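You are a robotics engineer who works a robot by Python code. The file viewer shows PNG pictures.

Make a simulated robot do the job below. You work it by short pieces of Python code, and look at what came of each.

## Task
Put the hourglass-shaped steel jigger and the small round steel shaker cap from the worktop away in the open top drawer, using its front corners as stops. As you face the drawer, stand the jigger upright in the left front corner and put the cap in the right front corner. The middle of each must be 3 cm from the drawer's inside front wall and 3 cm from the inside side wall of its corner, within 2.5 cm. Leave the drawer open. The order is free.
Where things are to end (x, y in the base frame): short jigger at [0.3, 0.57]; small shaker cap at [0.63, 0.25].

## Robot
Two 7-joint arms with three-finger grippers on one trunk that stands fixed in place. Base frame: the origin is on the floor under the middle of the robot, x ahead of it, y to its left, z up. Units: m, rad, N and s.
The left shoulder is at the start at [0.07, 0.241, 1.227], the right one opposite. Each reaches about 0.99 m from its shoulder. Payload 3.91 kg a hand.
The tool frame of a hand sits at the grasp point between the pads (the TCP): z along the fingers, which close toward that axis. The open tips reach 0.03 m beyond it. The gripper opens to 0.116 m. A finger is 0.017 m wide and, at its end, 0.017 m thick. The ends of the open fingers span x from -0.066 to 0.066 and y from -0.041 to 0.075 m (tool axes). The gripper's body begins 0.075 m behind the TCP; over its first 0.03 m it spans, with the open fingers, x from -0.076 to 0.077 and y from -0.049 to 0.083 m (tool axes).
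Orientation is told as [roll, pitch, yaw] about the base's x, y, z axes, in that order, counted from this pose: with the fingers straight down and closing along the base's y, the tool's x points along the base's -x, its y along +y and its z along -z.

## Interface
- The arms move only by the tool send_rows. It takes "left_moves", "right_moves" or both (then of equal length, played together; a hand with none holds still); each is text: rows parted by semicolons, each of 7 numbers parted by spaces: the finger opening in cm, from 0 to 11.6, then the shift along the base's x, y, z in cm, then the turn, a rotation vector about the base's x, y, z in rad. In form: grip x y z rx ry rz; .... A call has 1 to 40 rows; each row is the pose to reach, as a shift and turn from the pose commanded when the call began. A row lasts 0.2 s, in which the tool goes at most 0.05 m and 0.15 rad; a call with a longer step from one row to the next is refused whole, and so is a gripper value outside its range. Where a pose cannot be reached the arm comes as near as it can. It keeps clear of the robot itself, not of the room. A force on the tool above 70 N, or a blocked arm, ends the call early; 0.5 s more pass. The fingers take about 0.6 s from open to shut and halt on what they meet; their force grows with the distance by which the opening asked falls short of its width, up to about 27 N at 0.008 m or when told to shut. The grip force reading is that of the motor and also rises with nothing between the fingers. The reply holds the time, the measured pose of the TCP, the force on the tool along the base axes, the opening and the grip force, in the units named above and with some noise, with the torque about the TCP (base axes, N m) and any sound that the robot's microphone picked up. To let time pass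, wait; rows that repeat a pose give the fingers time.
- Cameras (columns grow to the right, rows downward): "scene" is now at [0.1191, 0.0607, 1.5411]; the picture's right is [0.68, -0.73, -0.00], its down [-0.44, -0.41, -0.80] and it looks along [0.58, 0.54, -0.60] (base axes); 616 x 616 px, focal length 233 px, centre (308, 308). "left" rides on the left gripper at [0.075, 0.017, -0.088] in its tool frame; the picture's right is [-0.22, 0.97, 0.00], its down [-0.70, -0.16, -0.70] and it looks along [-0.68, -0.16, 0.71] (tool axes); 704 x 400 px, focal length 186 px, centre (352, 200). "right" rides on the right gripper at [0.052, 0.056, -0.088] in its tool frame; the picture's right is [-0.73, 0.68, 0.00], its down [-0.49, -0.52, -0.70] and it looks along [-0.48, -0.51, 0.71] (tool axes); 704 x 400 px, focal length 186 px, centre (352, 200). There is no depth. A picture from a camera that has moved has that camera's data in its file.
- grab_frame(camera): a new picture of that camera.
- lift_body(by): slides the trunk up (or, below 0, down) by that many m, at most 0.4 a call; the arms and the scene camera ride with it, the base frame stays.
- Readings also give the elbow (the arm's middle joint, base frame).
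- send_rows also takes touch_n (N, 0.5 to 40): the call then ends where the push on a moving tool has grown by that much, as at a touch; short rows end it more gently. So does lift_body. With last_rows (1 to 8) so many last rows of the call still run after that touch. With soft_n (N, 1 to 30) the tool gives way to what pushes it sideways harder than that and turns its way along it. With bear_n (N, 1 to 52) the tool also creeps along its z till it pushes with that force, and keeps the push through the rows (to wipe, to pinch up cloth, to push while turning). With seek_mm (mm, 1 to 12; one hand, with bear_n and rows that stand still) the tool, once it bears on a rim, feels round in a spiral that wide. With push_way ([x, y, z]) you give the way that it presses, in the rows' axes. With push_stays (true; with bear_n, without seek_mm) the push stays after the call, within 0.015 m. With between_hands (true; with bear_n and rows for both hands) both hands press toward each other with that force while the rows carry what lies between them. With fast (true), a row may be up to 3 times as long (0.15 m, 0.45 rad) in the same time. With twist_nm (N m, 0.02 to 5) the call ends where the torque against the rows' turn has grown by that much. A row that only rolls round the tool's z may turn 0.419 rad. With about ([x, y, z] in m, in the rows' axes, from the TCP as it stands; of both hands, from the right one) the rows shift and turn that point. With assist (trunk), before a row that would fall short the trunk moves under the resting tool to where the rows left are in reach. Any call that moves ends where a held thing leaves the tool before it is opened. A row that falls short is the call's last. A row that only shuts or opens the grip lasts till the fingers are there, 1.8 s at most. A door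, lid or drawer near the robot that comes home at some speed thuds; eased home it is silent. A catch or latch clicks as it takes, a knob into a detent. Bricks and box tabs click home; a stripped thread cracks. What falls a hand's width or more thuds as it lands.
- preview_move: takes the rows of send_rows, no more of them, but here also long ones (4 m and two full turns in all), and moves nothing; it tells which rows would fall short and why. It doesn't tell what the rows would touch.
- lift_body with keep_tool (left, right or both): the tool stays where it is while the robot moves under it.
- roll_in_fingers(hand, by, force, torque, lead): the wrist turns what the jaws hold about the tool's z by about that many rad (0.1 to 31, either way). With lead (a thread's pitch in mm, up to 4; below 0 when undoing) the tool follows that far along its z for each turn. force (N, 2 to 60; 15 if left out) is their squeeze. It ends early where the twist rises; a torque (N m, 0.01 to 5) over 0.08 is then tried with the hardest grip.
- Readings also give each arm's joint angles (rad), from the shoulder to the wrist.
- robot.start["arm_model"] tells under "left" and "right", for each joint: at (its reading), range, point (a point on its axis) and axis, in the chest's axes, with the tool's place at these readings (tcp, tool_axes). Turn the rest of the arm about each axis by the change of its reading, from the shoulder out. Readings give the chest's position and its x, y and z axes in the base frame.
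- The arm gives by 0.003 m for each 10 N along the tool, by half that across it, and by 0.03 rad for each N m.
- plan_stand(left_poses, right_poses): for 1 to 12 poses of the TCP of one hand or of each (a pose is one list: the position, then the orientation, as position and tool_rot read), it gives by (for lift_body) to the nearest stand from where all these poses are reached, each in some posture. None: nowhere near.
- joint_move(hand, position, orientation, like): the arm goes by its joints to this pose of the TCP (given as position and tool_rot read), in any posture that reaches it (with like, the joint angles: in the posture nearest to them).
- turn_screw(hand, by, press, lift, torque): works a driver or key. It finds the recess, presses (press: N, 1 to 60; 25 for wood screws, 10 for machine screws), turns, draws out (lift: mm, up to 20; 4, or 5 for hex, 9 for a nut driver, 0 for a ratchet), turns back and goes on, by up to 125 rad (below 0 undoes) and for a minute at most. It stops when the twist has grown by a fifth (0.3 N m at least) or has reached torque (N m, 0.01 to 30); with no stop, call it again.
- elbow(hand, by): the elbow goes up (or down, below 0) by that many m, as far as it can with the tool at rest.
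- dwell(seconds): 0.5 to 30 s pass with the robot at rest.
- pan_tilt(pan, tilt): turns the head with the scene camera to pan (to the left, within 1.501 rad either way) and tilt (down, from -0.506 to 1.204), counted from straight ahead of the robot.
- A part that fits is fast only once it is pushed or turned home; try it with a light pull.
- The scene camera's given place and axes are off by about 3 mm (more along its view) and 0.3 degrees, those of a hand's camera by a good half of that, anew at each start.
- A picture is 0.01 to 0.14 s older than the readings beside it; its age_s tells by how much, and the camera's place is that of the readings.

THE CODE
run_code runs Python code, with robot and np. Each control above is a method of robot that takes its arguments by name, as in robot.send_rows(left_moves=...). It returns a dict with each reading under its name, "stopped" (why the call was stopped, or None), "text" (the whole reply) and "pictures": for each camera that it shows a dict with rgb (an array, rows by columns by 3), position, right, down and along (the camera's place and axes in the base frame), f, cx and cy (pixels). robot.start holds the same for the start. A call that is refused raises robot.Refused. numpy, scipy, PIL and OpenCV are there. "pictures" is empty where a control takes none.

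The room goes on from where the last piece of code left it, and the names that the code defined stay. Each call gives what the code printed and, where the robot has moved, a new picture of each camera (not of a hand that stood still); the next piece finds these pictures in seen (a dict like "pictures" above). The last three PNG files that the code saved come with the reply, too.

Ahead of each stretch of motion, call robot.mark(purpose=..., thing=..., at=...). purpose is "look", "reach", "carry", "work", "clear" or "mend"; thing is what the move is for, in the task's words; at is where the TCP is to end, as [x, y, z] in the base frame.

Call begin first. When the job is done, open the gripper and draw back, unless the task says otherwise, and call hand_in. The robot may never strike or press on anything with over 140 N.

Request:
begin()

```text
The code runs in /workdir/runs/start0.
time: 0.0
left_position: [0.436, 0.4881, 1.1658]
left_tool_rot: [0.001, -0.001, -0.001]
left_contact_force: [0.6, 0.7, 0.3]
left_moment: [0.04, 0.03, 0.03]
left_opening: 0.1162
left_gripper_force: 0.0
left_joint angles: [2.862, -0.077, -0.721, 1.99, 0.609, -1.178, -0.524]
left_elbow: [0.1946, 0.2339, 1.5768]
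right_position: [0.4293, 0.0675, 1.1541]
right_tool_rot: [-0.001, 0.001, -0.001]
right_contact_force: [0.4, 0.1, -0.9]
right_moment: [-0.03, -0.02, 0.01]
right_opening: 0.116
right_gripper_force: 0.0
right_joint angles: [2.178, 0.297, 1.386, 1.902, 1.614, 1.684, -2.149]
right_elbow: [0.3714, -0.3158, 1.4326]
trunk travel left (down, up): [-0.764, 0.076]
chest position: [0.0044, 0.0002, 1.2259]
chest axes: [[1.0, 0.0002, -0.0034], [-0.0002, 1.0, -0.001], [0.0034, 0.001, 1.0]]
head pan, tilt: [0.747, 0.644]
at 0 s; pictures: scene, right, left
```

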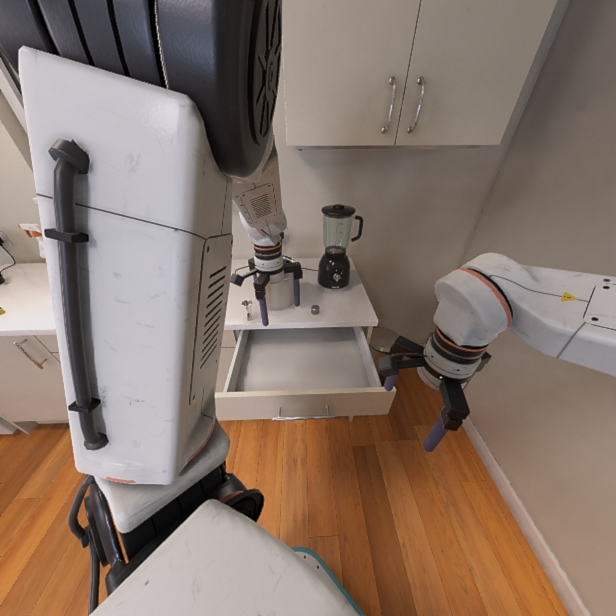

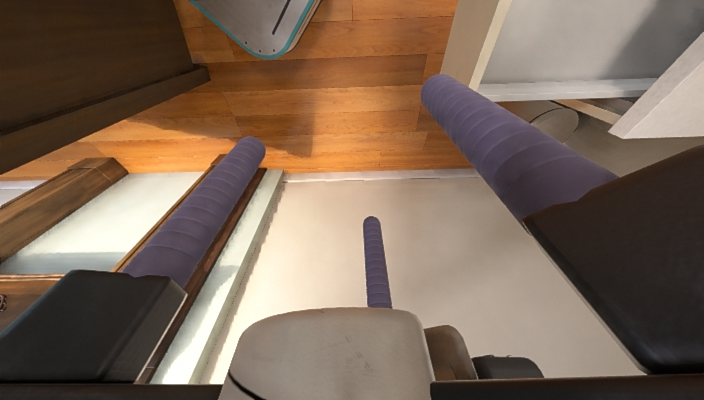

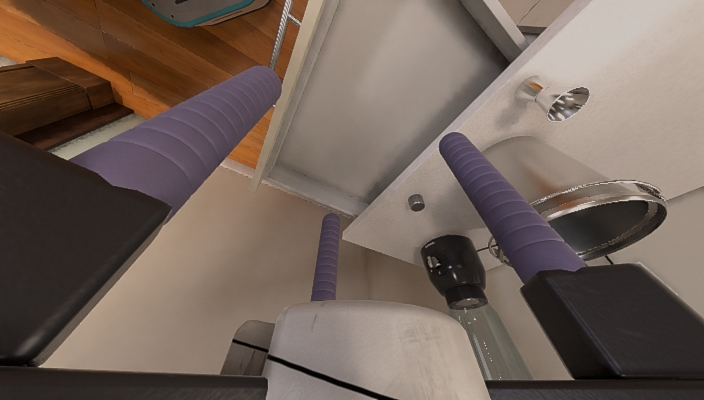

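```python
from PIL import Image
import json
P=robot.start['pictures']
for k,p in P.items():
    print(k,{a:(np.round(b,4).tolist() if a!='rgb' else b.shape) for a,b in p.items()})
print(robot.start.keys())
print(robot.start['arm_model'])
def crop(p,box,s,name):
    im=Image.fromarray(np.asarray(p['rgb']).astype(np.uint8)).crop(box)
    im=im.resize((im.width*s,im.height*s),Image.BICUBIC); im.save(name)
crop(P['scene'],(200,240,420,440),5,'a.png')
crop(P['left'],(380,40,680,280),4,'b.png')
```

```text
scene {'position': [0.1191, 0.0607, 1.5411], 'right': [0.6802, -0.733, -0.0015], 'down': [-0.4427, -0.4091, -0.7979], 'along': [0.5843, 0.5434, -0.6028], 'f': 232.8, 'cx': 308.0, 'cy': 308.0, 'age_s': 0.033, 'rgb': (616, 616, 3)}
right {'position': [0.3776, 0.1235, 1.2425], 'right': [0.7319, 0.6814, -0.001], 'down': [0.488, -0.5232, 0.6986], 'along': [0.4756, -0.5118, -0.7155], 'f': 185.9, 'cx': 352.0, 'cy': 200.0, 'age_s': 0.031, 'rgb': (400, 704, 3)}
left {'position': [0.362, 0.5058, 1.2558], 'right': [0.222, 0.9751, -0.0006], 'down': [0.6969, -0.1582, 0.6995], 'along': [0.682, -0.1556, -0.7146], 'f': 185.9, 'cx': 352.0, 'cy': 200.0, 'age_s': 0.027, 'rgb': (400, 704, 3)}
dict_keys(['stopped', 'text', 'time', 'left_position', 'left_tool_rot', 'left_contact_force', 'left_moment', 'left_opening', 'left_gripper_force', 'left_joint angles', 'left_elbow', 'right_position', 'right_tool_rot', 'right_contact_force', 'right_moment', 'right_opening', 'right_gripper_force', 'right_joint angles', 'right_elbow', 'trunk travel left (down, up)', 'chest position', 'chest axes', 'head pan, tilt', 'pictures', 'arm_model'])
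{'left': {'at': [2.86286, -0.0761, -0.72047, 1.9902, 0.60842, -1.17775, -0.52412], 'range': [[-1.15192, 2.96706], [-0.40143, 2.56563], [-2.56563, 2.56563], [0.03491, 2.51327], [-2.86234, 2.86234], [-2.86234, 2.86234], [-3.00197, 3.00197]], 'point': [[0.0659, 0.1638, 0.0008], [0.0659, 0.2397, 0.0008], [0.096, 0.2312, 0.1074], [0.1902, 0.2326, 0.3509], [0.2782, 0.3179, 0.3109], [0.4273, 0.4856, 0.1697], [0.4277, 0.4857, 0.1147]], 'axis': [[0.0, -1.0, -0.001], [-0.9623, -0.0003, 0.2719], [-0.2711, 0.077, -0.9595], [-0.6194, 0.7491, 0.2352], [-0.5625, -0.6323, 0.5326], [0.4298, -0.7507, 0.5017], [-0.0066, -0.0017, 1.0]], 'slides': [False, False, False, False, False, False, False], 'tcp': [0.4288, 0.486, -0.0553], 'tool_axes': [[-1.0, 0.0004, -0.0066], [0.0004, 1.0, 0.0017], [0.0066, 0.0017, -1.0]]}, 'right': {'at': [2.17835, 0.29618, 1.38632, 1.90189, 1.61443, 1.68389, -2.14833], 'range': [[-1.15192, 2.96706], [-0.40143, 2.56563], [-2.56563, 2.56563], [0.03491, 2.51327], [-2.86234, 2.86234], [-2.86234, 2.86234], [-3.00197, 3.00197]], 'point': [[0.0659, -0.1663, 0.0004], [0.0659, -0.2423, 0.0003], [0.1528, -0.2747, 0.0612], [0.3669, -0.3199, 0.2038], [0.403, -0.1962, 0.2004], [0.4207, 0.0648, 0.157], [0.421, 0.0648, 0.102]], 'axis': [[0.0, -1.0, -0.001], [0.5736, 0.0008, -0.8191], [0.7834, -0.2925, 0.5483], [-0.52, 0.1746, 0.8361], [0.0671, 0.9842, -0.1638], [-0.7228, 0.4737, -0.5032], [0.0052, 0.0014, -1.0]], 'slides': [False, False, False, False, False, False, False], 'tcp': [0.4219, 0.0651, -0.068], 'tool_axes': [[-1.0, 0.0002, -0.0052], [0.0002, 1.0, 0.0014], [0.0052, 0.0014, -1.0]]}}
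at 0 s; pictures: a.png, b.png
```

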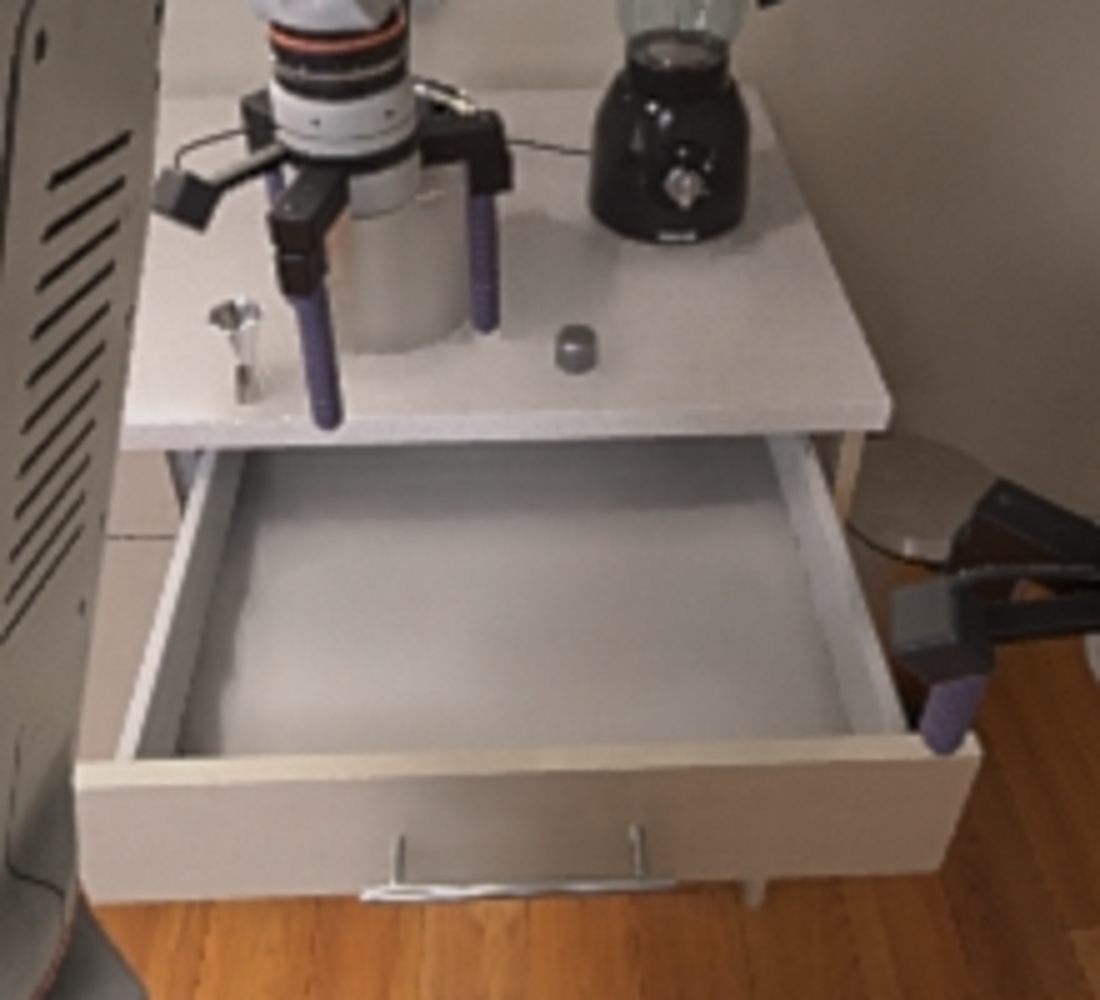

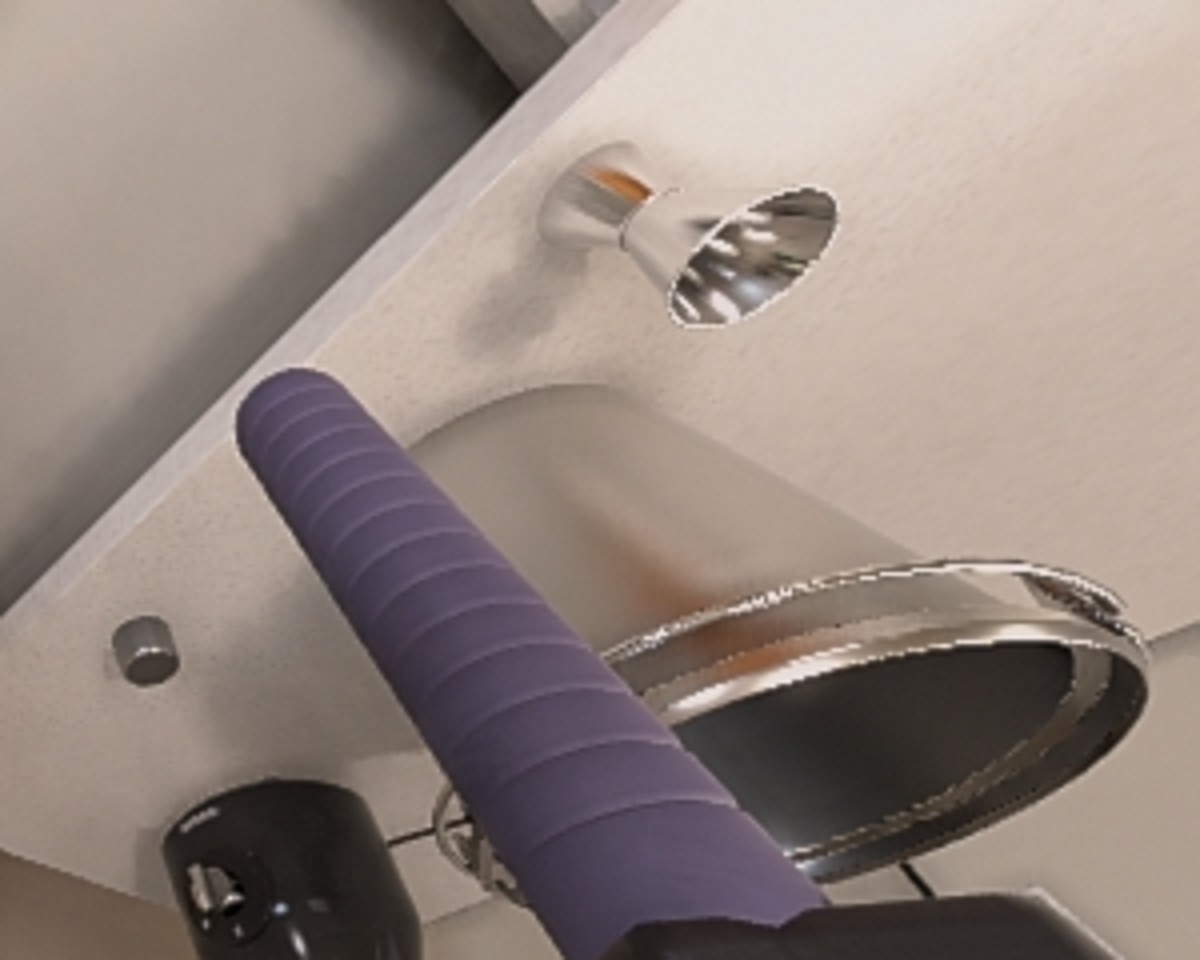

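```python
def ray(p,u,v):
    d=np.array(p['along'])+np.array(p['right'])*(u-p['cx'])/p['f']+np.array(p['down'])*(v-p['cy'])/p['f']
    return np.array(p['position'],float),d/np.linalg.norm(d)
def tri(*obs):
    A=np.zeros((3,3));b=np.zeros(3);rs=[]
    for p,u,v in obs:
        o,d=ray(p,u,v);M=np.eye(3)-np.outer(d,d);A+=M;b+=M@o;rs.append((o,M))
    x=np.linalg.solve(A,b)
    return np.round(x,4),[round(float(np.linalg.norm(M@(x-o))),4) for o,M in rs]
def onz(p,u,v,z):
    o,d=ray(p,u,v);return np.round(o+d*(z-o[2])/d[2],4)
def proj(p,X):
    X=np.asarray(X,float)-np.array(p['position']);z=X@np.array(p['along'])
    return np.stack([p['cx']+p['f']*(X@np.array(p['right']))/z,p['cy']+p['f']*(X@np.array(p['down']))/z],-1)
S,L,R=P['scene'],P['left'],P['right']
print('jig top',tri((S,246.8,303),(L,568.25,103.75)))
print('jig bot',tri((S,249.4,318.5),(L,528,89.25)))
print('cap top',tri((S,315.2,307.4),(L,417.5,206.75)))
crop(L,(230,0,540,260),4,'a.png')
crop(R,(420,0,704,160),4,'b.png')
crop(S,(230,280,330,335),12,'c.png')
```

```text
jig top (array([0.5106, 0.7706, 0.9849]), [0.0035, 0.0035])
jig bot (array([0.5157, 0.78  , 0.8946]), [0.0017, 0.0017])
cap top (array([0.7372, 0.5928, 0.9276]), [0.0008, 0.0008])
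at 0 s; pictures: a.png, b.png, c.png
```

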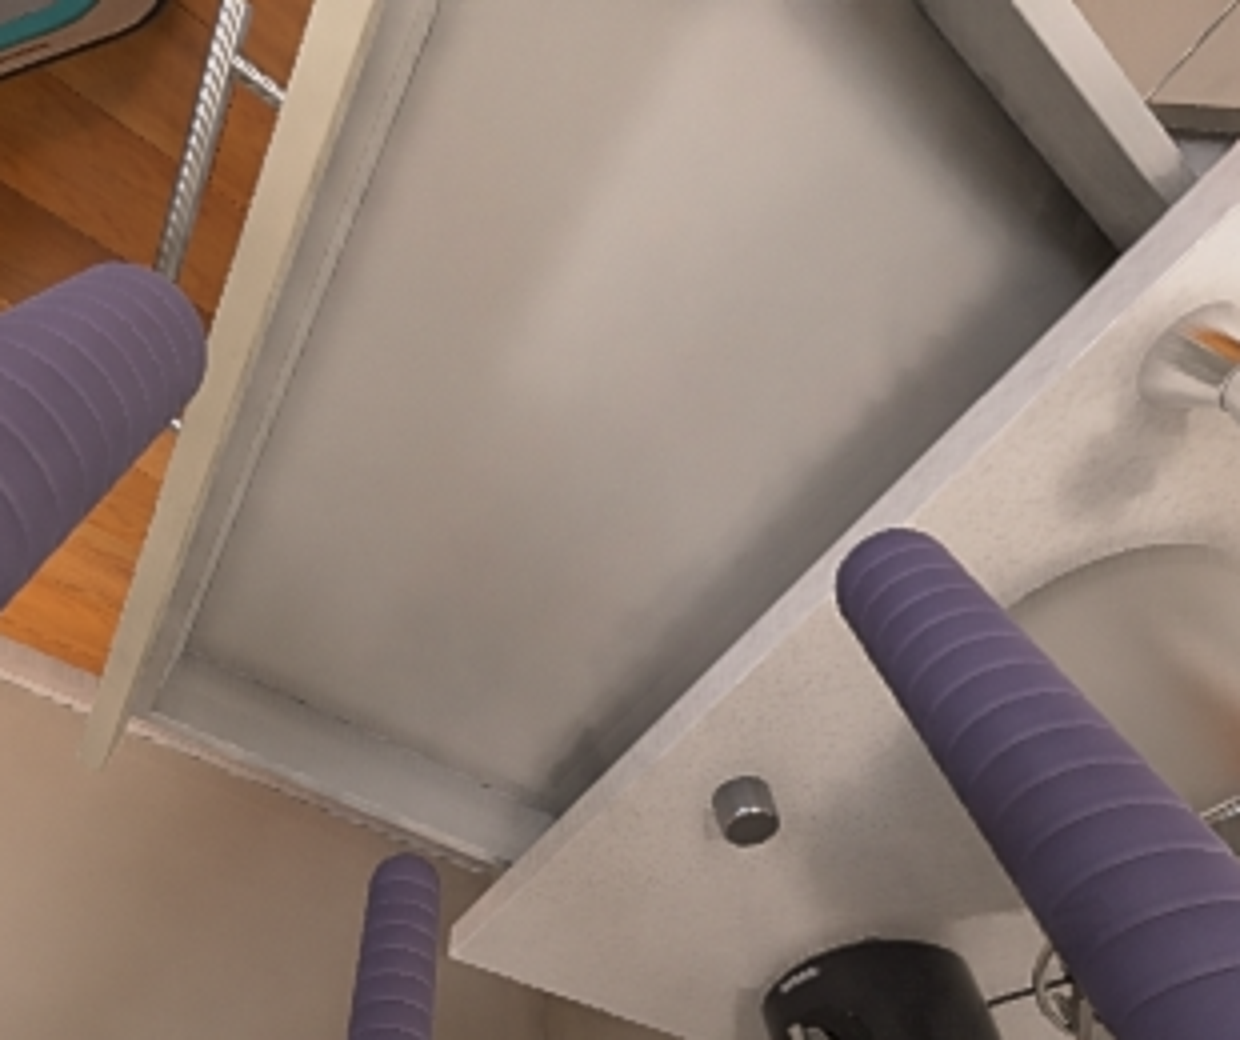

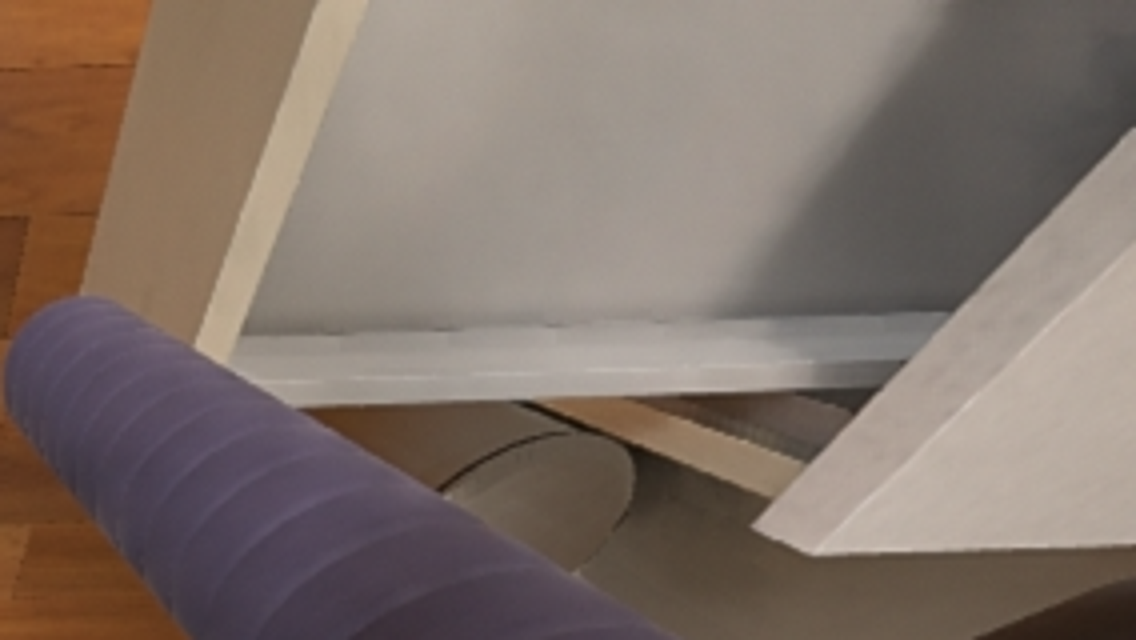

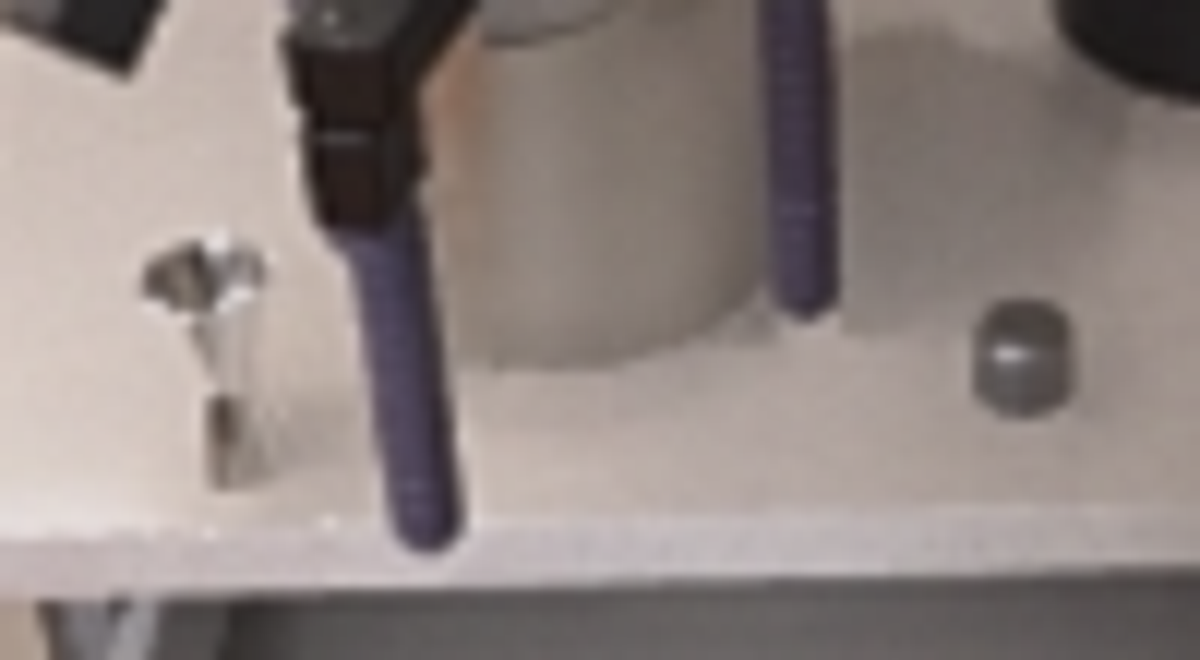

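```python
print('worktop corner',tri((S,378,320),(L,342.5,239.25),(R,623.5,138.25)))
print('front top outer R',tri((S,395.6,390.4),(L,250,190)))
print('front top inner R',tri((S,393.6,386.6),(L,255.75,192)))
def plane(p,a,b):
    o,d1=ray(p,*a);o,d2=ray(p,*b);n=np.cross(d1,d2);n/=np.linalg.norm(n);return n,n@o
def line(*pl):
    N=np.array([q[0] for q in pl]);c=np.array([q[1] for q in pl])
    U,s,Vt=np.linalg.svd(N);d=Vt[-1]
    x=np.linalg.lstsq(np.vstack([N,d]),np.append(c,d@np.array([0.55,0.45,0.8])),rcond=None)[0]
    return np.round(x,4),np.round(d,4),np.round(s,3)
sc=lambda x,y:(200+x/5,240+y/5); lc=lambda x,y:(230+x/4,y/4); rc=lambda x,y:(420+x/4,y/4)
print('front top inner edge',line(plane(S,sc(80,762),sc(900,733)),plane(L,lc(378,0),lc(105,765)),plane(R,rc(366,0),rc(230,360))))
print('front top outer edge',line(plane(S,sc(80,787),sc(900,755)),plane(L,lc(316,0),lc(82,755)),plane(R,rc(316,0),rc(196,342))))
print('right wall floor',line(plane(S,sc(768,440),sc(850,730)),plane(L,lc(188,652),lc(550,812)),plane(R,rc(245,335),rc(950,312))))
print('right wall top inner',line(plane(S,sc(790,437),sc(897,730)),plane(L,lc(155,712),lc(505,862)),plane(R,rc(270,382),rc(900,360))))
print('left wall floor',line(plane(S,sc(244,455),sc(178,755)),plane(L,lc(915,0),lc(1120,250))))
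print('left wall top inner',line(plane(S,sc(217,455),sc(134,757)),plane(L,lc(1013,0),lc(1168,203))))
print('worktop edge',line(plane(S,sc(130,427),sc(885,403)),plane(L,lc(1240,200),lc(452,955)),plane(R,rc(816,551),rc(1136,240))))
```

```text
worktop corner (array([0.8715, 0.3577, 0.9047]), [0.0027, 0.0017, 0.001])
front top outer R (array([0.6339, 0.1537, 0.8695]), [0.0028, 0.0028])
front top inner R (array([0.6436, 0.1651, 0.8693]), [0.0022, 0.0022])
front top inner edge (array([0.4539, 0.354 , 0.8728]), array([ 0.7088, -0.7054,  0.005 ]), array([1.648, 0.534, 0.005]))
front top outer edge (array([0.443 , 0.3406, 0.8738]), array([-0.7125,  0.7016,  0.007 ]), array([1.642, 0.551, 0.002]))
right wall floor (array([0.7065, 0.2854, 0.7575]), array([ 0.7185,  0.6942, -0.0424]), array([1.70e+00, 3.32e-01, 1.00e-03]))
right wall top inner (array([0.7153, 0.2911, 0.8363]), array([-0.6897, -0.7235, -0.0306]), array([1.695, 0.355, 0.029]))
left wall floor (array([0.3464, 0.7073, 0.6361]), array([0.7225, 0.6729, 0.1589]), array([1.413, 0.047]))
left wall top inner (array([0.3096, 0.6619, 0.7548]), array([ 0.6694,  0.7319, -0.1278]), array([1.413, 0.05 ]))
worktop edge (array([0.6638, 0.5641, 0.9027]), array([ 0.7026, -0.7115,  0.0116]), array([1.713, 0.259, 0.002]))
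at 0 s; pictures: none, as the robot has not moved
```

```python
import cv2
def avg(cam,n=6):
    ps=[robot.grab_frame(camera=cam)['pictures'][cam] for _ in range(n)]
    p=dict(ps[-1]);p['rgb']=np.mean([np.asarray(q['rgb'],float) for q in ps],0)
    for k in('position','right','down','along'): p[k]=np.mean([q[k] for q in ps],0)
    return p
S,L,R=avg('scene'),avg('left'),avg('right')
for p in (S,L,R): print([np.round(p[k],4) for k in('position','right','down','along')])
crop(S,(220,215,330,335),9,'a.png')
crop(S,(365,300,515,460),7,'b.png')
crop(L,(500,55,610,135),11,'c.png')
```

```text
[array([0.1191, 0.0607, 1.5411]), array([ 0.6802, -0.733 , -0.0015]), array([-0.4427, -0.4091, -0.7979]), array([ 0.5843,  0.5434, -0.6028])]
[array([0.362 , 0.5058, 1.2558]), array([ 2.220e-01,  9.751e-01, -6.000e-04]), array([ 0.6969, -0.1582,  0.6995]), array([ 0.682 , -0.1556, -0.7146])]
[array([0.3776, 0.1235, 1.2425]), array([ 0.7319,  0.6814, -0.001 ]), array([ 0.488 , -0.5232,  0.6986]), array([ 0.4756, -0.5118, -0.7155])]
at 0 s; pictures: a.png, b.png, c.png
```

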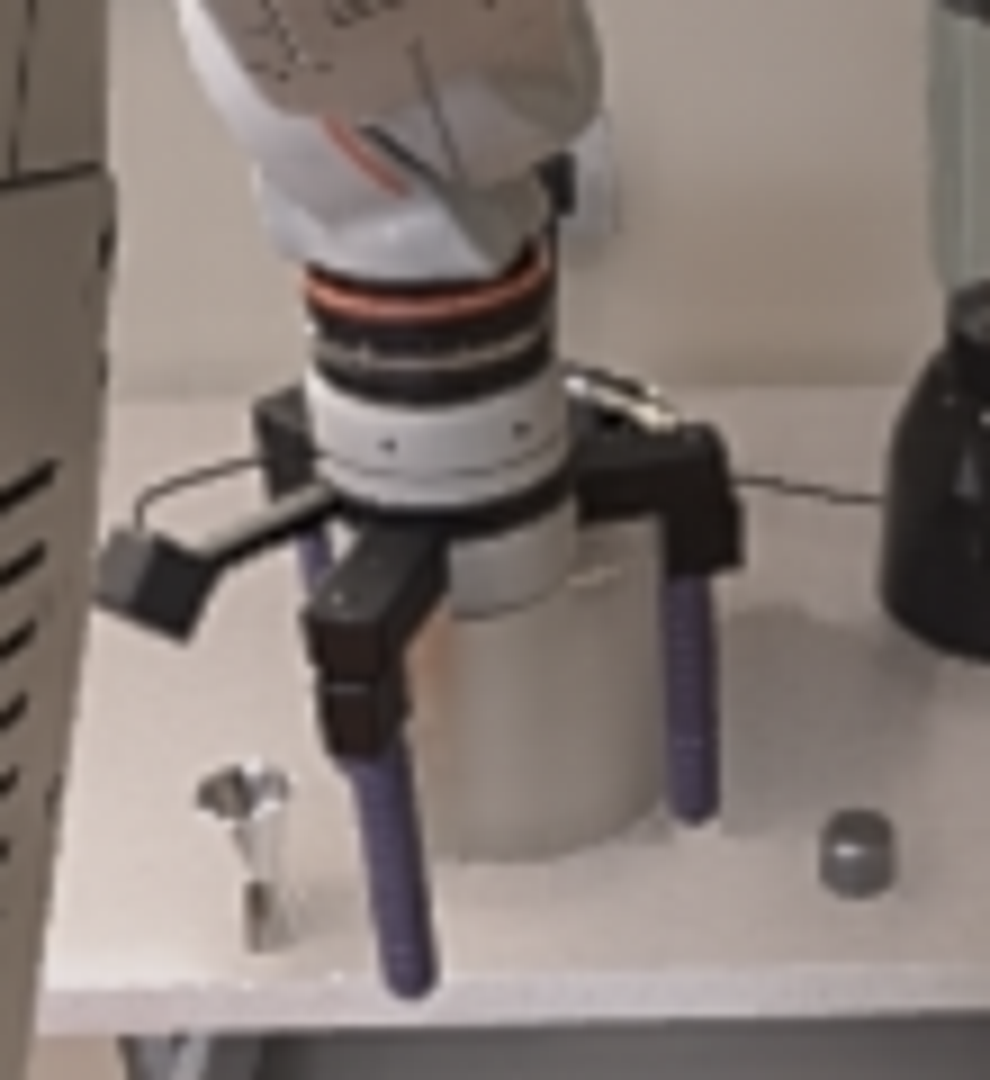

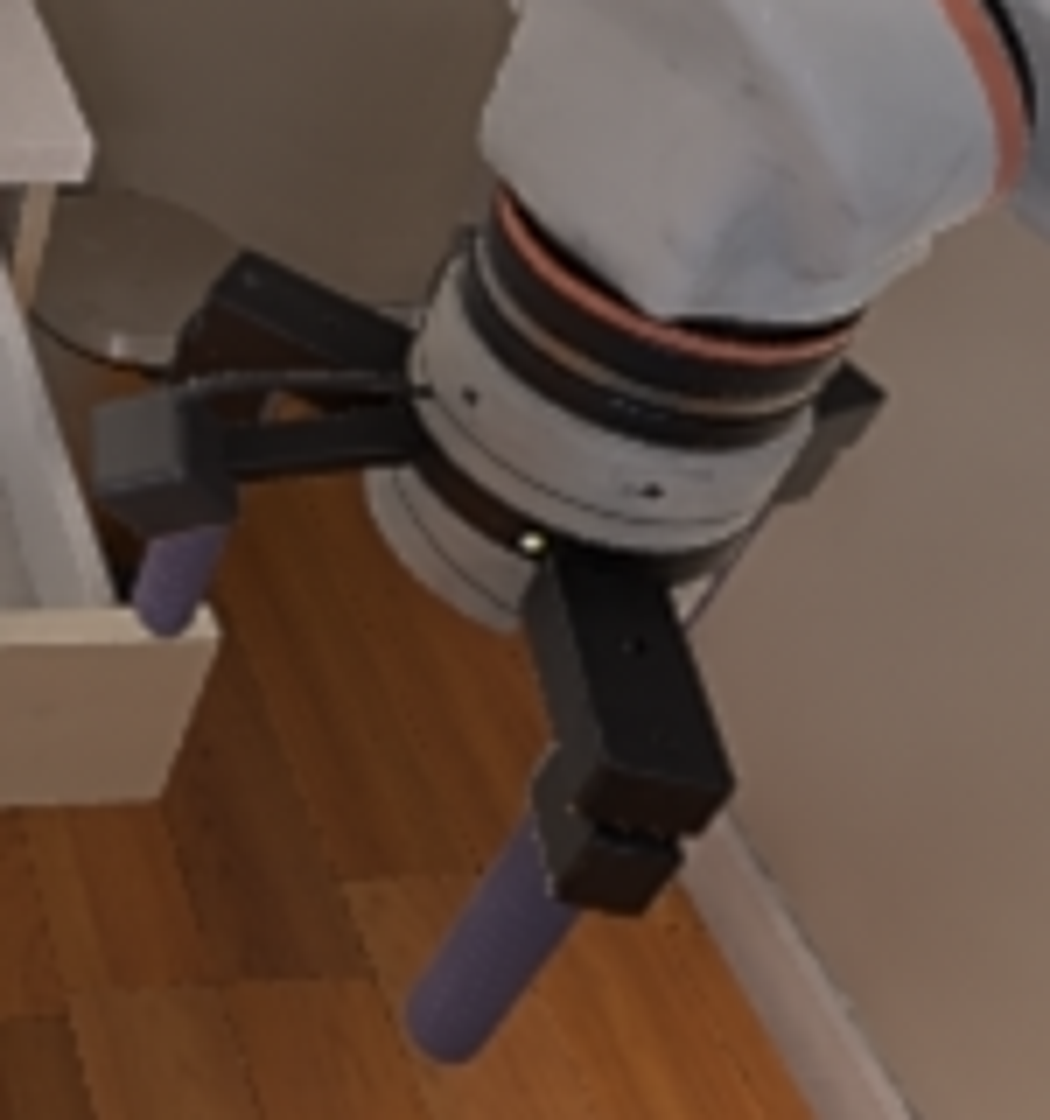

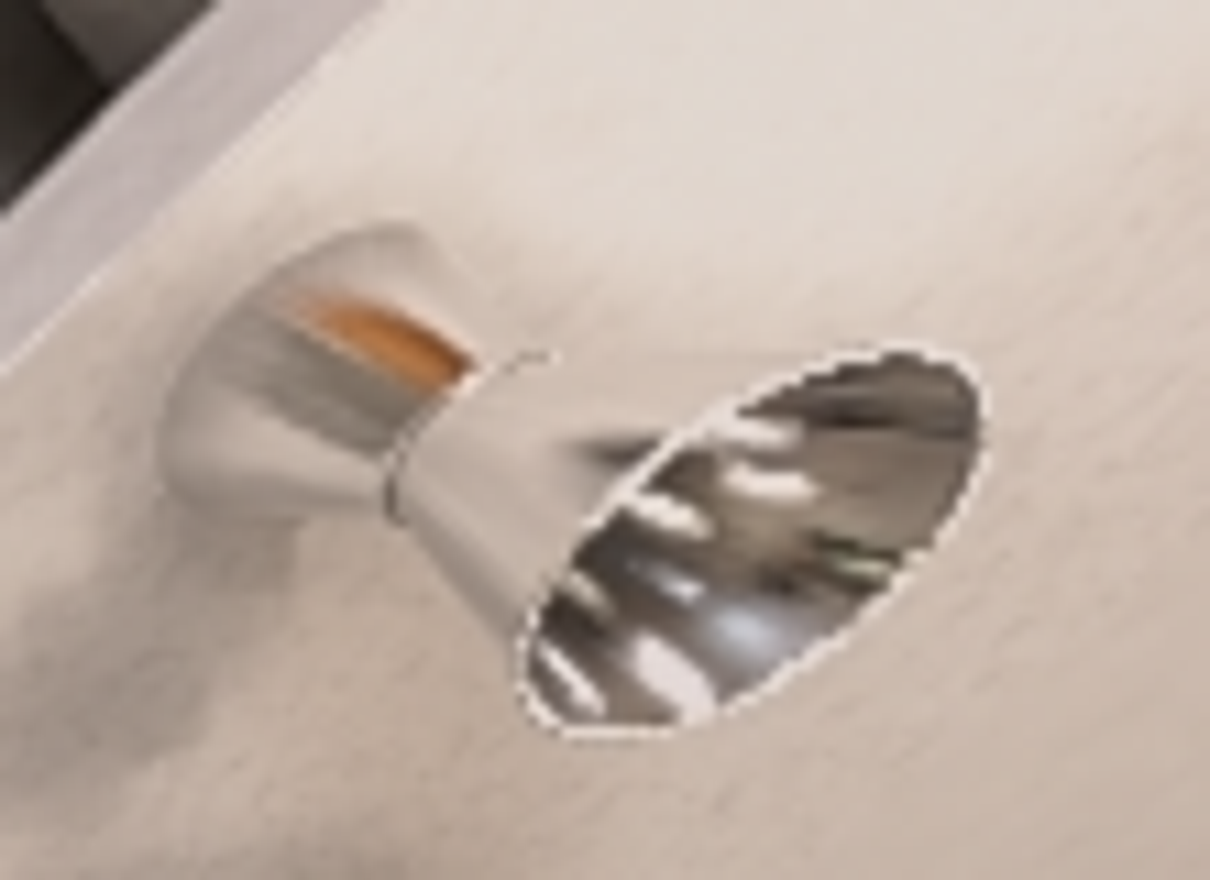

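```python
from scipy.optimize import least_squares
from scipy.spatial.transform import Rotation as Ro
tcp=np.array(robot.start['left_position'])
e=np.array([np.cos(-np.pi/6),np.sin(-np.pi/6),0]);n=np.array([-e[1],e[0],0])
def onplane(p,u,v,x0,n):
    o,d=ray(p,u,v);return o+d*((x0-o)@n)/(d@n)
for nm,(x,y),off in [('tip',(692,825),-0.004),('slider bottom out',(741,566),-0.011),('slider bottom in',(668,573),-0.011),('rail bottom',(620,520),-0.011),('rail top end far',(718,425),0.011),('rail end',(735,490),-0.011),('hub bottom',(490,618),-0.03)]:
    X=onplane(S,220+x/9,215+y/9,tcp+off*n,n)-tcp;print(nm,round(X@e,4),round(X[2],4))
def fitc(p,pts,z):
    Q=np.array([onz(p,u,v,z)[:2] for u,v in pts])
    r=least_squares(lambda c:np.linalg.norm(Q-c[:2],axis=1)-c[2],[*Q.mean(0),0.02]);return np.round(r.x,4),round(float(np.std(r.fun)),4)
j=lambda x,y:(500+x/11,55+y/11)
top=[j(*a) for a in [(900,340),(988,410),(940,550),(800,668),(680,733),(570,738),(519,670),(570,545),(680,430),(790,370)]]
bot=[j(*a) for a in [(400,224),(330,240),(250,300),(190,370),(158,440),(175,500)]]
for z in(0.9,0.903,0.906):print('bot',z,fitc(L,bot,z))
for z in(0.98,0.985,0.99,0.995):print('top',z,fitc(L,top,z),onz(S,247.1,302.8,z))
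b=lambda x,y:(380+x/4,40+y/4)
print('bucket bot',fitc(L,[b(*a) for a in[(415,443),(460,412),(520,388),(580,383),(620,392)]],0.903))
for z in (1.05,1.08,1.1,1.12):print('bucket top',z,fitc(L,[b(*a) for a in[(680,722),(800,668),(900,640),(1000,622),(1100,625),(1148,680),(1100,755),(1000,820),(900,862),(820,885)]],z))
print('bucket S',[onz(S,220+x/9,215+y/9,0.903) for x,y in[(440,850),(520,858),(600,840),(660,795)]])
c=lambda x,y:(230+x/4,y/4)
crop(L,(400,185,435,220),24,'a.png')
crop(L,(240,110,370,215),9,'b.png')
```

```text
tip 0.0668 -0.0269
slider bottom out 0.0828 0.0691
slider bottom in 0.0608 0.0705
rail bottom 0.0476 0.0899
rail top end far 0.0828 0.1039
rail end 0.0815 0.0941
hub bottom 0.0057 0.0762
bot 0.9 (array([0.5127, 0.7781, 0.0205]), 0.0004)
bot 0.903 (array([0.5115, 0.7758, 0.0203]), 0.0003)
bot 0.906 (array([0.5102, 0.7735, 0.0202]), 0.0003)
top 0.98 (array([0.5127, 0.7779, 0.0234]), 0.0005) [0.5186 0.7751 0.98  ]
top 0.985 (array([0.5099, 0.773 , 0.023 ]), 0.0004) [0.5151 0.7687 0.985 ]
top 0.99 (array([0.5072, 0.7681, 0.0226]), 0.0004) [0.5115 0.7624 0.99  ]
top 0.995 (array([0.5045, 0.7632, 0.0221]), 0.0004) [0.5079 0.756  0.995 ]
bucket bot (array([0.6677, 0.7824, 0.0707]), 0.0004)
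bucket top 1.05 (array([0.7678, 0.8653, 0.1222]), 0.0031)
bucket top 1.08 (array([0.7086, 0.8129, 0.1044]), 0.0026)
bucket top 1.1 (array([0.6692, 0.778 , 0.0926]), 0.0023)
bucket top 1.12 (array([0.6298, 0.7431, 0.0807]), 0.002)
bucket S [array([0.6099, 0.7582, 0.903 ]), array([0.6328, 0.7237, 0.903 ]), array([0.67  , 0.7053, 0.903 ]), array([0.7176, 0.7108, 0.903 ])]
at 0 s; pictures: a.png, b.png
```

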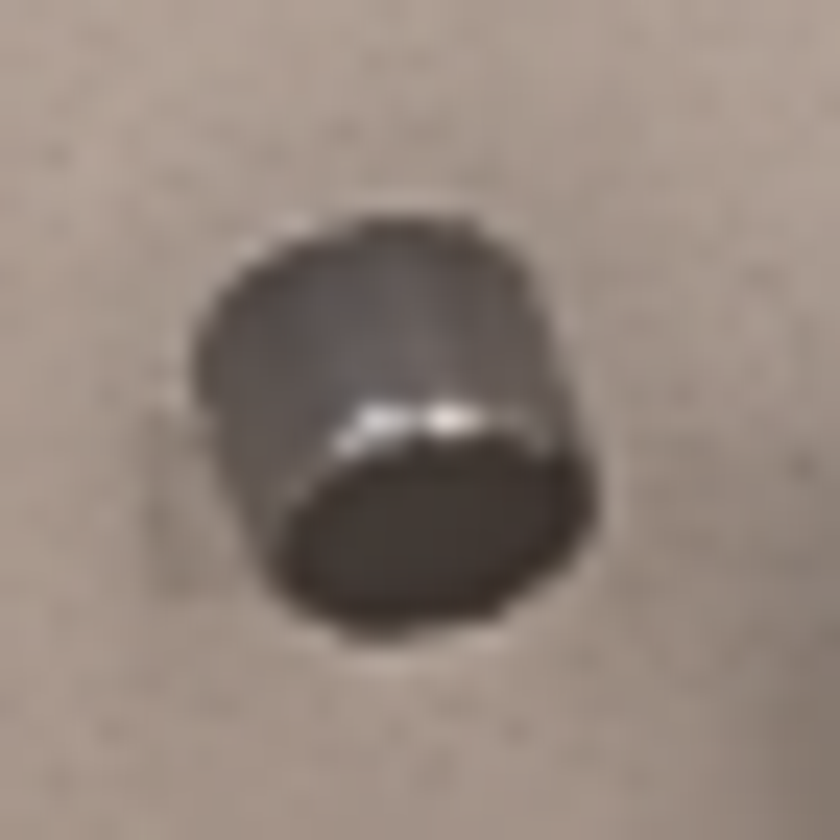

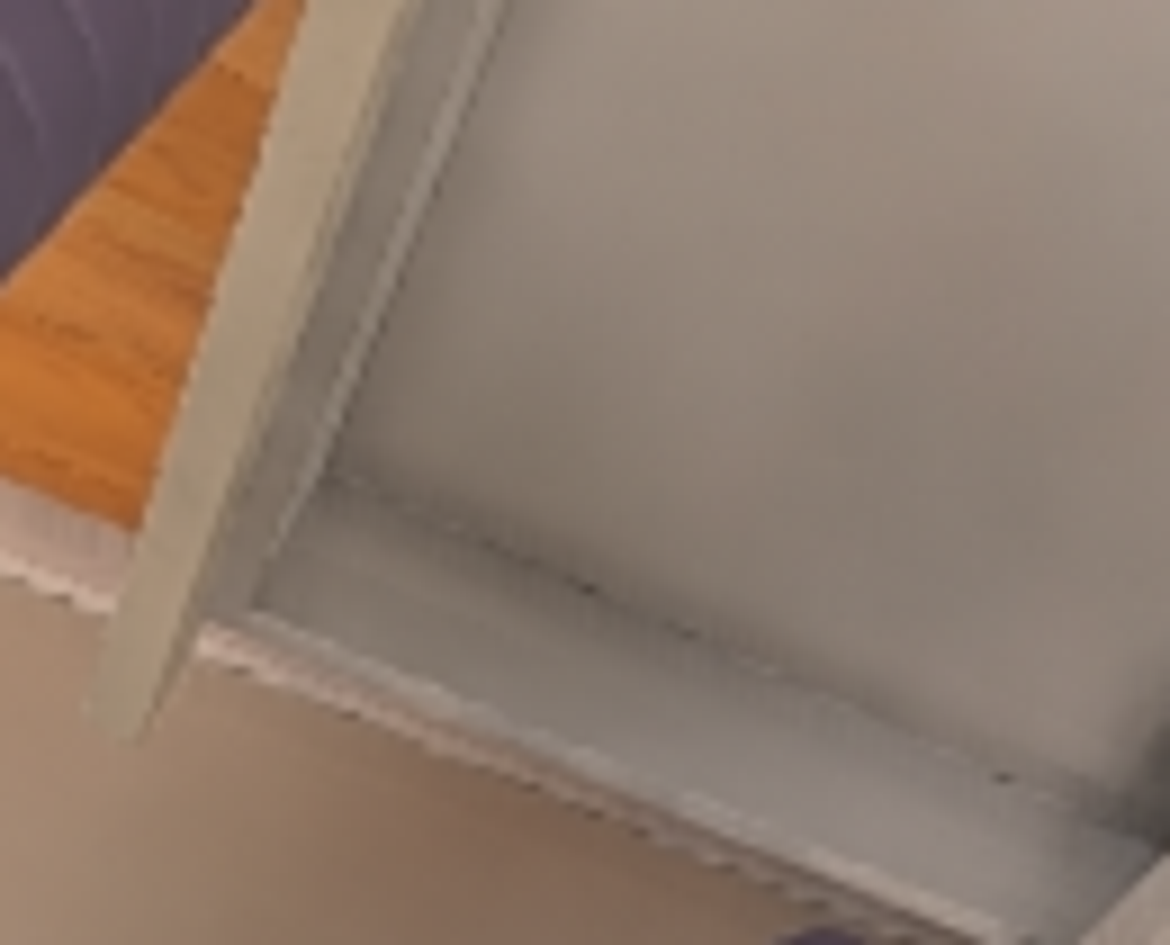

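```python
ang=np.radians(45.2);W=np.array([np.cos(ang),np.sin(ang),0]);U=np.array([W[1],-W[0],0])
uw=lambda X:np.round([X[0]*U[0]+X[1]*U[1],X[0]*W[0]+X[1]*W[1]],4)
print('targets',uw([.3,.57]),uw([.63,.25]))
k=lambda x,y:(240+x/9,110+y/9)
for z in(0.82,0.83,0.84):
    print('top z',z,'\n Rcorner L',uw(onz(L,*k(252,607),z)),'front L',uw(onz(L,*k(478,0),z)),uw(onz(L,*lc(420,0),z)),'right L',uw(onz(L,*k(1000,925),z)),'right S',uw(onz(S,*sc(790,437),z)),uw(onz(S,*sc(897,730),z)),'right R',uw(onz(R,*rc(270,382),z)),uw(onz(R,*rc(900,360),z)),
      '\n left S',uw(onz(S,*sc(217,455),z)),uw(onz(S,*sc(134,757),z)),'left L',uw(onz(L,*lc(1013,0),z)),uw(onz(L,*lc(1168,203),z)))
for z in(0.745,0.755,0.765):
    print('floor z',z,'\n Rcorner L',uw(onz(L,*k(328,474),z)),'front L',uw(onz(L,*k(507,0),z)),uw(onz(L,*lc(440,0),z)),'right L',uw(onz(L,*k(1003,777),z)),'right S',uw(onz(S,*sc(768,440),z)),uw(onz(S,*sc(850,730),z)),'right R',uw(onz(R,*rc(245,335),z)),uw(onz(R,*rc(950,312),z)),
      '\n left S',uw(onz(S,*sc(244,455),z)),uw(onz(S,*sc(178,755),z)),'left L',uw(onz(L,*lc(915,0),z)),uw(onz(L,*lc(1120,250),z)))
c=lambda x,y:(400+x/24,185+y/24)
print('cap bot',fitc(L,[c(*a) for a in[(197,390),(205,320),(270,252),(380,215),(470,222),(525,265)]],0.903))
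for z in(0.925,0.93):print('cap top',z,fitc(L,[c(*a) for a in[(262,560),(300,615),(380,642),(490,618),(580,550),(598,490),(550,430),(440,415),(340,450),(280,510)]],z))
for yaw in(0,-1,1,2,-2):
    print(yaw,robot.plan_stand(left_poses=[[0.511,0.775,0.99,0,0,yaw],[0.3,0.57,0.845,0,0,yaw],[0.737,0.593,0.94,0,0,yaw],[0.737,0.593,1.0,0,0,yaw],[0.63,0.25,0.795,0,0,yaw]])['text'])
```

```text
targets [-0.1888  0.6158] [0.2709 0.6213]
top z 0.82 
 Rcorner L [0.3145 0.5818] front L [0.0941 0.5801] [-0.1025  0.5798] right L [0.3174 0.8703] right S [0.3047 0.9221] [0.3147 0.6098] right R [0.3046 0.6264] [0.3068 0.9379] 
 left S [-0.2209  0.9199] [-0.223   0.6107] left L [-0.2279  0.7807] [-0.2283  0.9013]
top z 0.83 
 Rcorner L [0.305  0.5825] front L [0.0896 0.5809] [-0.1025  0.5806] right L [0.3079 0.8645] right S [0.301  0.9111] [0.3108 0.6032] right R [0.3017 0.6199] [0.3038 0.9241] 
 left S [-0.2173  0.909 ] [-0.2193  0.604 ] left L [-0.225   0.7769] [-0.2253  0.8948]
top z 0.84 
 Rcorner L [0.2955 0.5832] front L [0.0853 0.5816] [-0.1024  0.5814] right L [0.2984 0.8586] right S [0.2974 0.9   ] [0.3071 0.5965] right R [0.2988 0.6135] [0.3009 0.9103] 
 left S [-0.2136  0.898 ] [-0.2156  0.5973] left L [-0.222   0.7731] [-0.2224  0.8881]
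floor z 0.745 
 Rcorner L [0.311  0.5837] front L [0.123  0.5813] [-0.108   0.5819] right L [0.3095 0.8665] right S [0.3086 1.0013] [0.3062 0.6617] right R [0.301  0.6487] [0.305  1.0443] 
 left S [-0.2211  1.0013] [-0.217   0.6613] left L [-0.2257  0.7705] [-0.2259  0.9501]
floor z 0.755 
 Rcorner L [0.303  0.5843] front L [0.1186 0.582 ] [-0.1078  0.5825] right L [0.3014 0.8616] right S [0.3053 0.9902] [0.3029 0.6549] right R [0.2986 0.6428] [0.3026 1.0305] 
 left S [-0.2178  0.9904] [-0.2138  0.6547] left L [-0.2232  0.7675] [-0.2234  0.9435]
floor z 0.765 
 Rcorner L [0.2949 0.5849] front L [0.1143 0.5826] [-0.1076  0.5831] right L [0.2934 0.8566] right S [0.302  0.9793] [0.2995 0.6482] right R [0.2962 0.6369] [0.3    1.0166] 
 left S [-0.2145  0.9794] [-0.2105  0.648 ] left L [-0.2208  0.7645] [-0.2209  0.937 ]
cap bot (array([0.7324, 0.5926, 0.0185]), 0.0001)
cap top 0.925 (array([0.7404, 0.5943, 0.0176]), 0.0003)
cap top 0.93 (array([0.7347, 0.593 , 0.0173]), 0.0003)
0 by: None
-1 by: None
1 by: None
2 by: None
-2 by: None
at 0 s; pictures: scene
```

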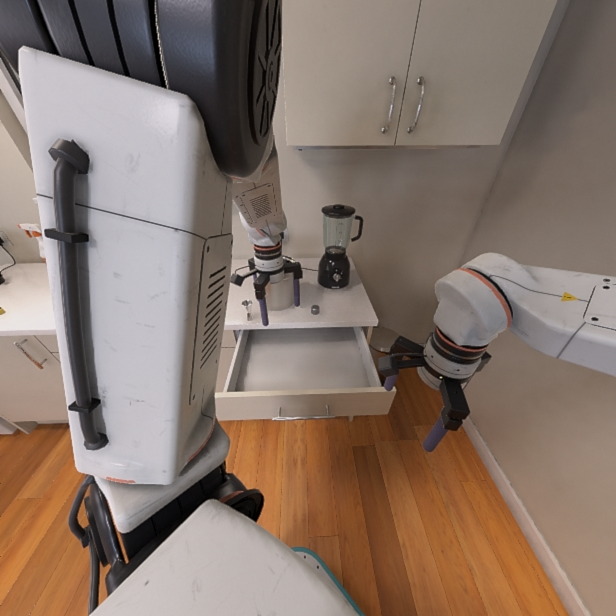

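```python
for p in [[0.511,0.775,0.99],[0.511,0.775,1.04],[0.3,0.57,0.845],[0.733,0.593,0.94],[0.733,0.593,0.98],[0.63,0.25,0.795]]:
    print(p,[robot.plan_stand(left_poses=[p+[0,0,yaw]])['text'] for yaw in (0,1.5,-1.5)])
def fmt(rows): return '; '.join(' '.join('%.4f'%v for v in r) for r in rows)
for p in [[0.511,0.775,0.99],[0.733,0.593,0.94],[0.3,0.57,0.845],[0.63,0.25,0.795]]:
    print(p,robot.preview_move(left_moves=fmt([[11.6,*((np.array(p)-tcp)*100),0,0,0]]))['text'])
```

```text
[0.511, 0.775, 0.99] ['by: 0.0', 'by: 0.0', 'by: 0.0']
[0.511, 0.775, 1.04] ['by: 0.0', 'by: 0.0', 'by: 0.0']
[0.3, 0.57, 0.845] ['by: 0.0', 'by: 0.0', 'by: 0.0']
[0.733, 0.593, 0.94] ['by: None', 'by: None', 'by: None']
[0.733, 0.593, 0.98] ['by: None', 'by: None', 'by: None']
[0.63, 0.25, 0.795] ['by: 0.0', 'by: 0.0', 'by: 0.0']
[0.511, 0.775, 0.99] every row is in reach
[0.733, 0.593, 0.94] every row is in reach
[0.3, 0.57, 0.845] every row is in reach
[0.63, 0.25, 0.795] every row is in reach
at 0 s; pictures: scene
```

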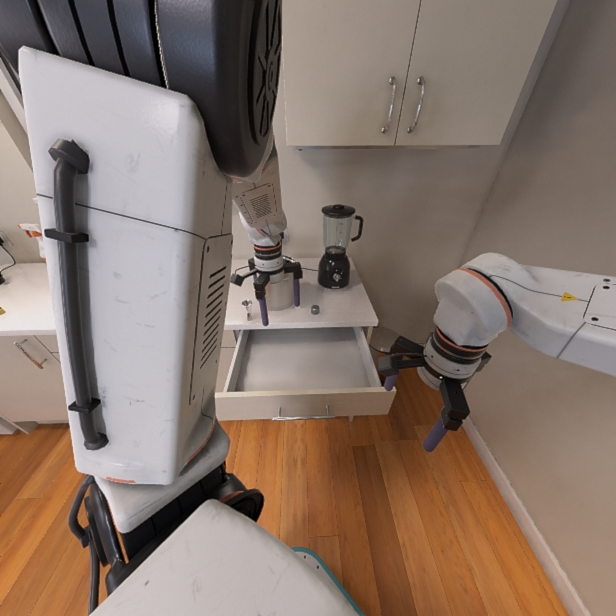

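```python
def overlay(p,curves,box,s,name):
    im=np.array(Image.fromarray(np.asarray(p['rgb']).astype(np.uint8)).crop(box).resize(((box[2]-box[0])*s,(box[3]-box[1])*s),Image.BICUBIC))
    for C in curves:
        C=np.asarray(C,float);C=C[(C-np.array(p['position']))@np.array(p['along'])>0.01]
        for q in (proj(p,C)-np.array(box[:2]))*s:
            if np.all(np.abs(q)<5000): cv2.circle(im,(int(q[0]),int(q[1])),1,(0,255,0),-1)
    Image.fromarray(im).save(name)
circ=lambda x,y,z,r,n=60:np.array([[x+r*np.cos(t),y+r*np.sin(t),z] for t in np.linspace(0,2*np.pi,n,endpoint=False)])
overlay(L,[circ(.668,.782,.903,.071),circ(.668,.780,1.1,.093)],(465,120,695,290),5,'a.png')
overlay(S,[circ(.668,.782,.903,.071),circ(.668,.780,1.1,.093),circ(.511,.775,.983,.023,20),circ(.511,.775,.903,.02,20),circ(.733,.593,.903,.0185,20),circ(.733,.593,.931,.0175,20)],(220,215,330,335),8,'b.png')
for p in [[0.738,0.596,0.94],[0.745,0.60,0.94],[0.755,0.605,0.94],[0.733,0.593,0.99],[0.745,0.60,0.99]]:
    print(p,robot.preview_move(left_moves=fmt([[11.6,*((np.array(p)-tcp)*100),0,0,-0.26]]))['text'])
```

```text
[0.738, 0.596, 0.94] every row is in reach
[0.745, 0.6, 0.94] every row is in reach
[0.755, 0.605, 0.94] left hand would fall short: row 1 (row 1: the arm is stretched; short by 0.015 m and 0.017 rad; no clear posture reaches the last pose from here; it does with the tool turned by [0.506, -0.14, 0.0] rad about the base axes; with assist the robot looks for a place from which the rows are in reach)
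[0.733, 0.593, 0.99] every row is in reach
[0.745, 0.6, 0.99] every row is in reach
at 0 s; pictures: scene, a.png, b.png
```

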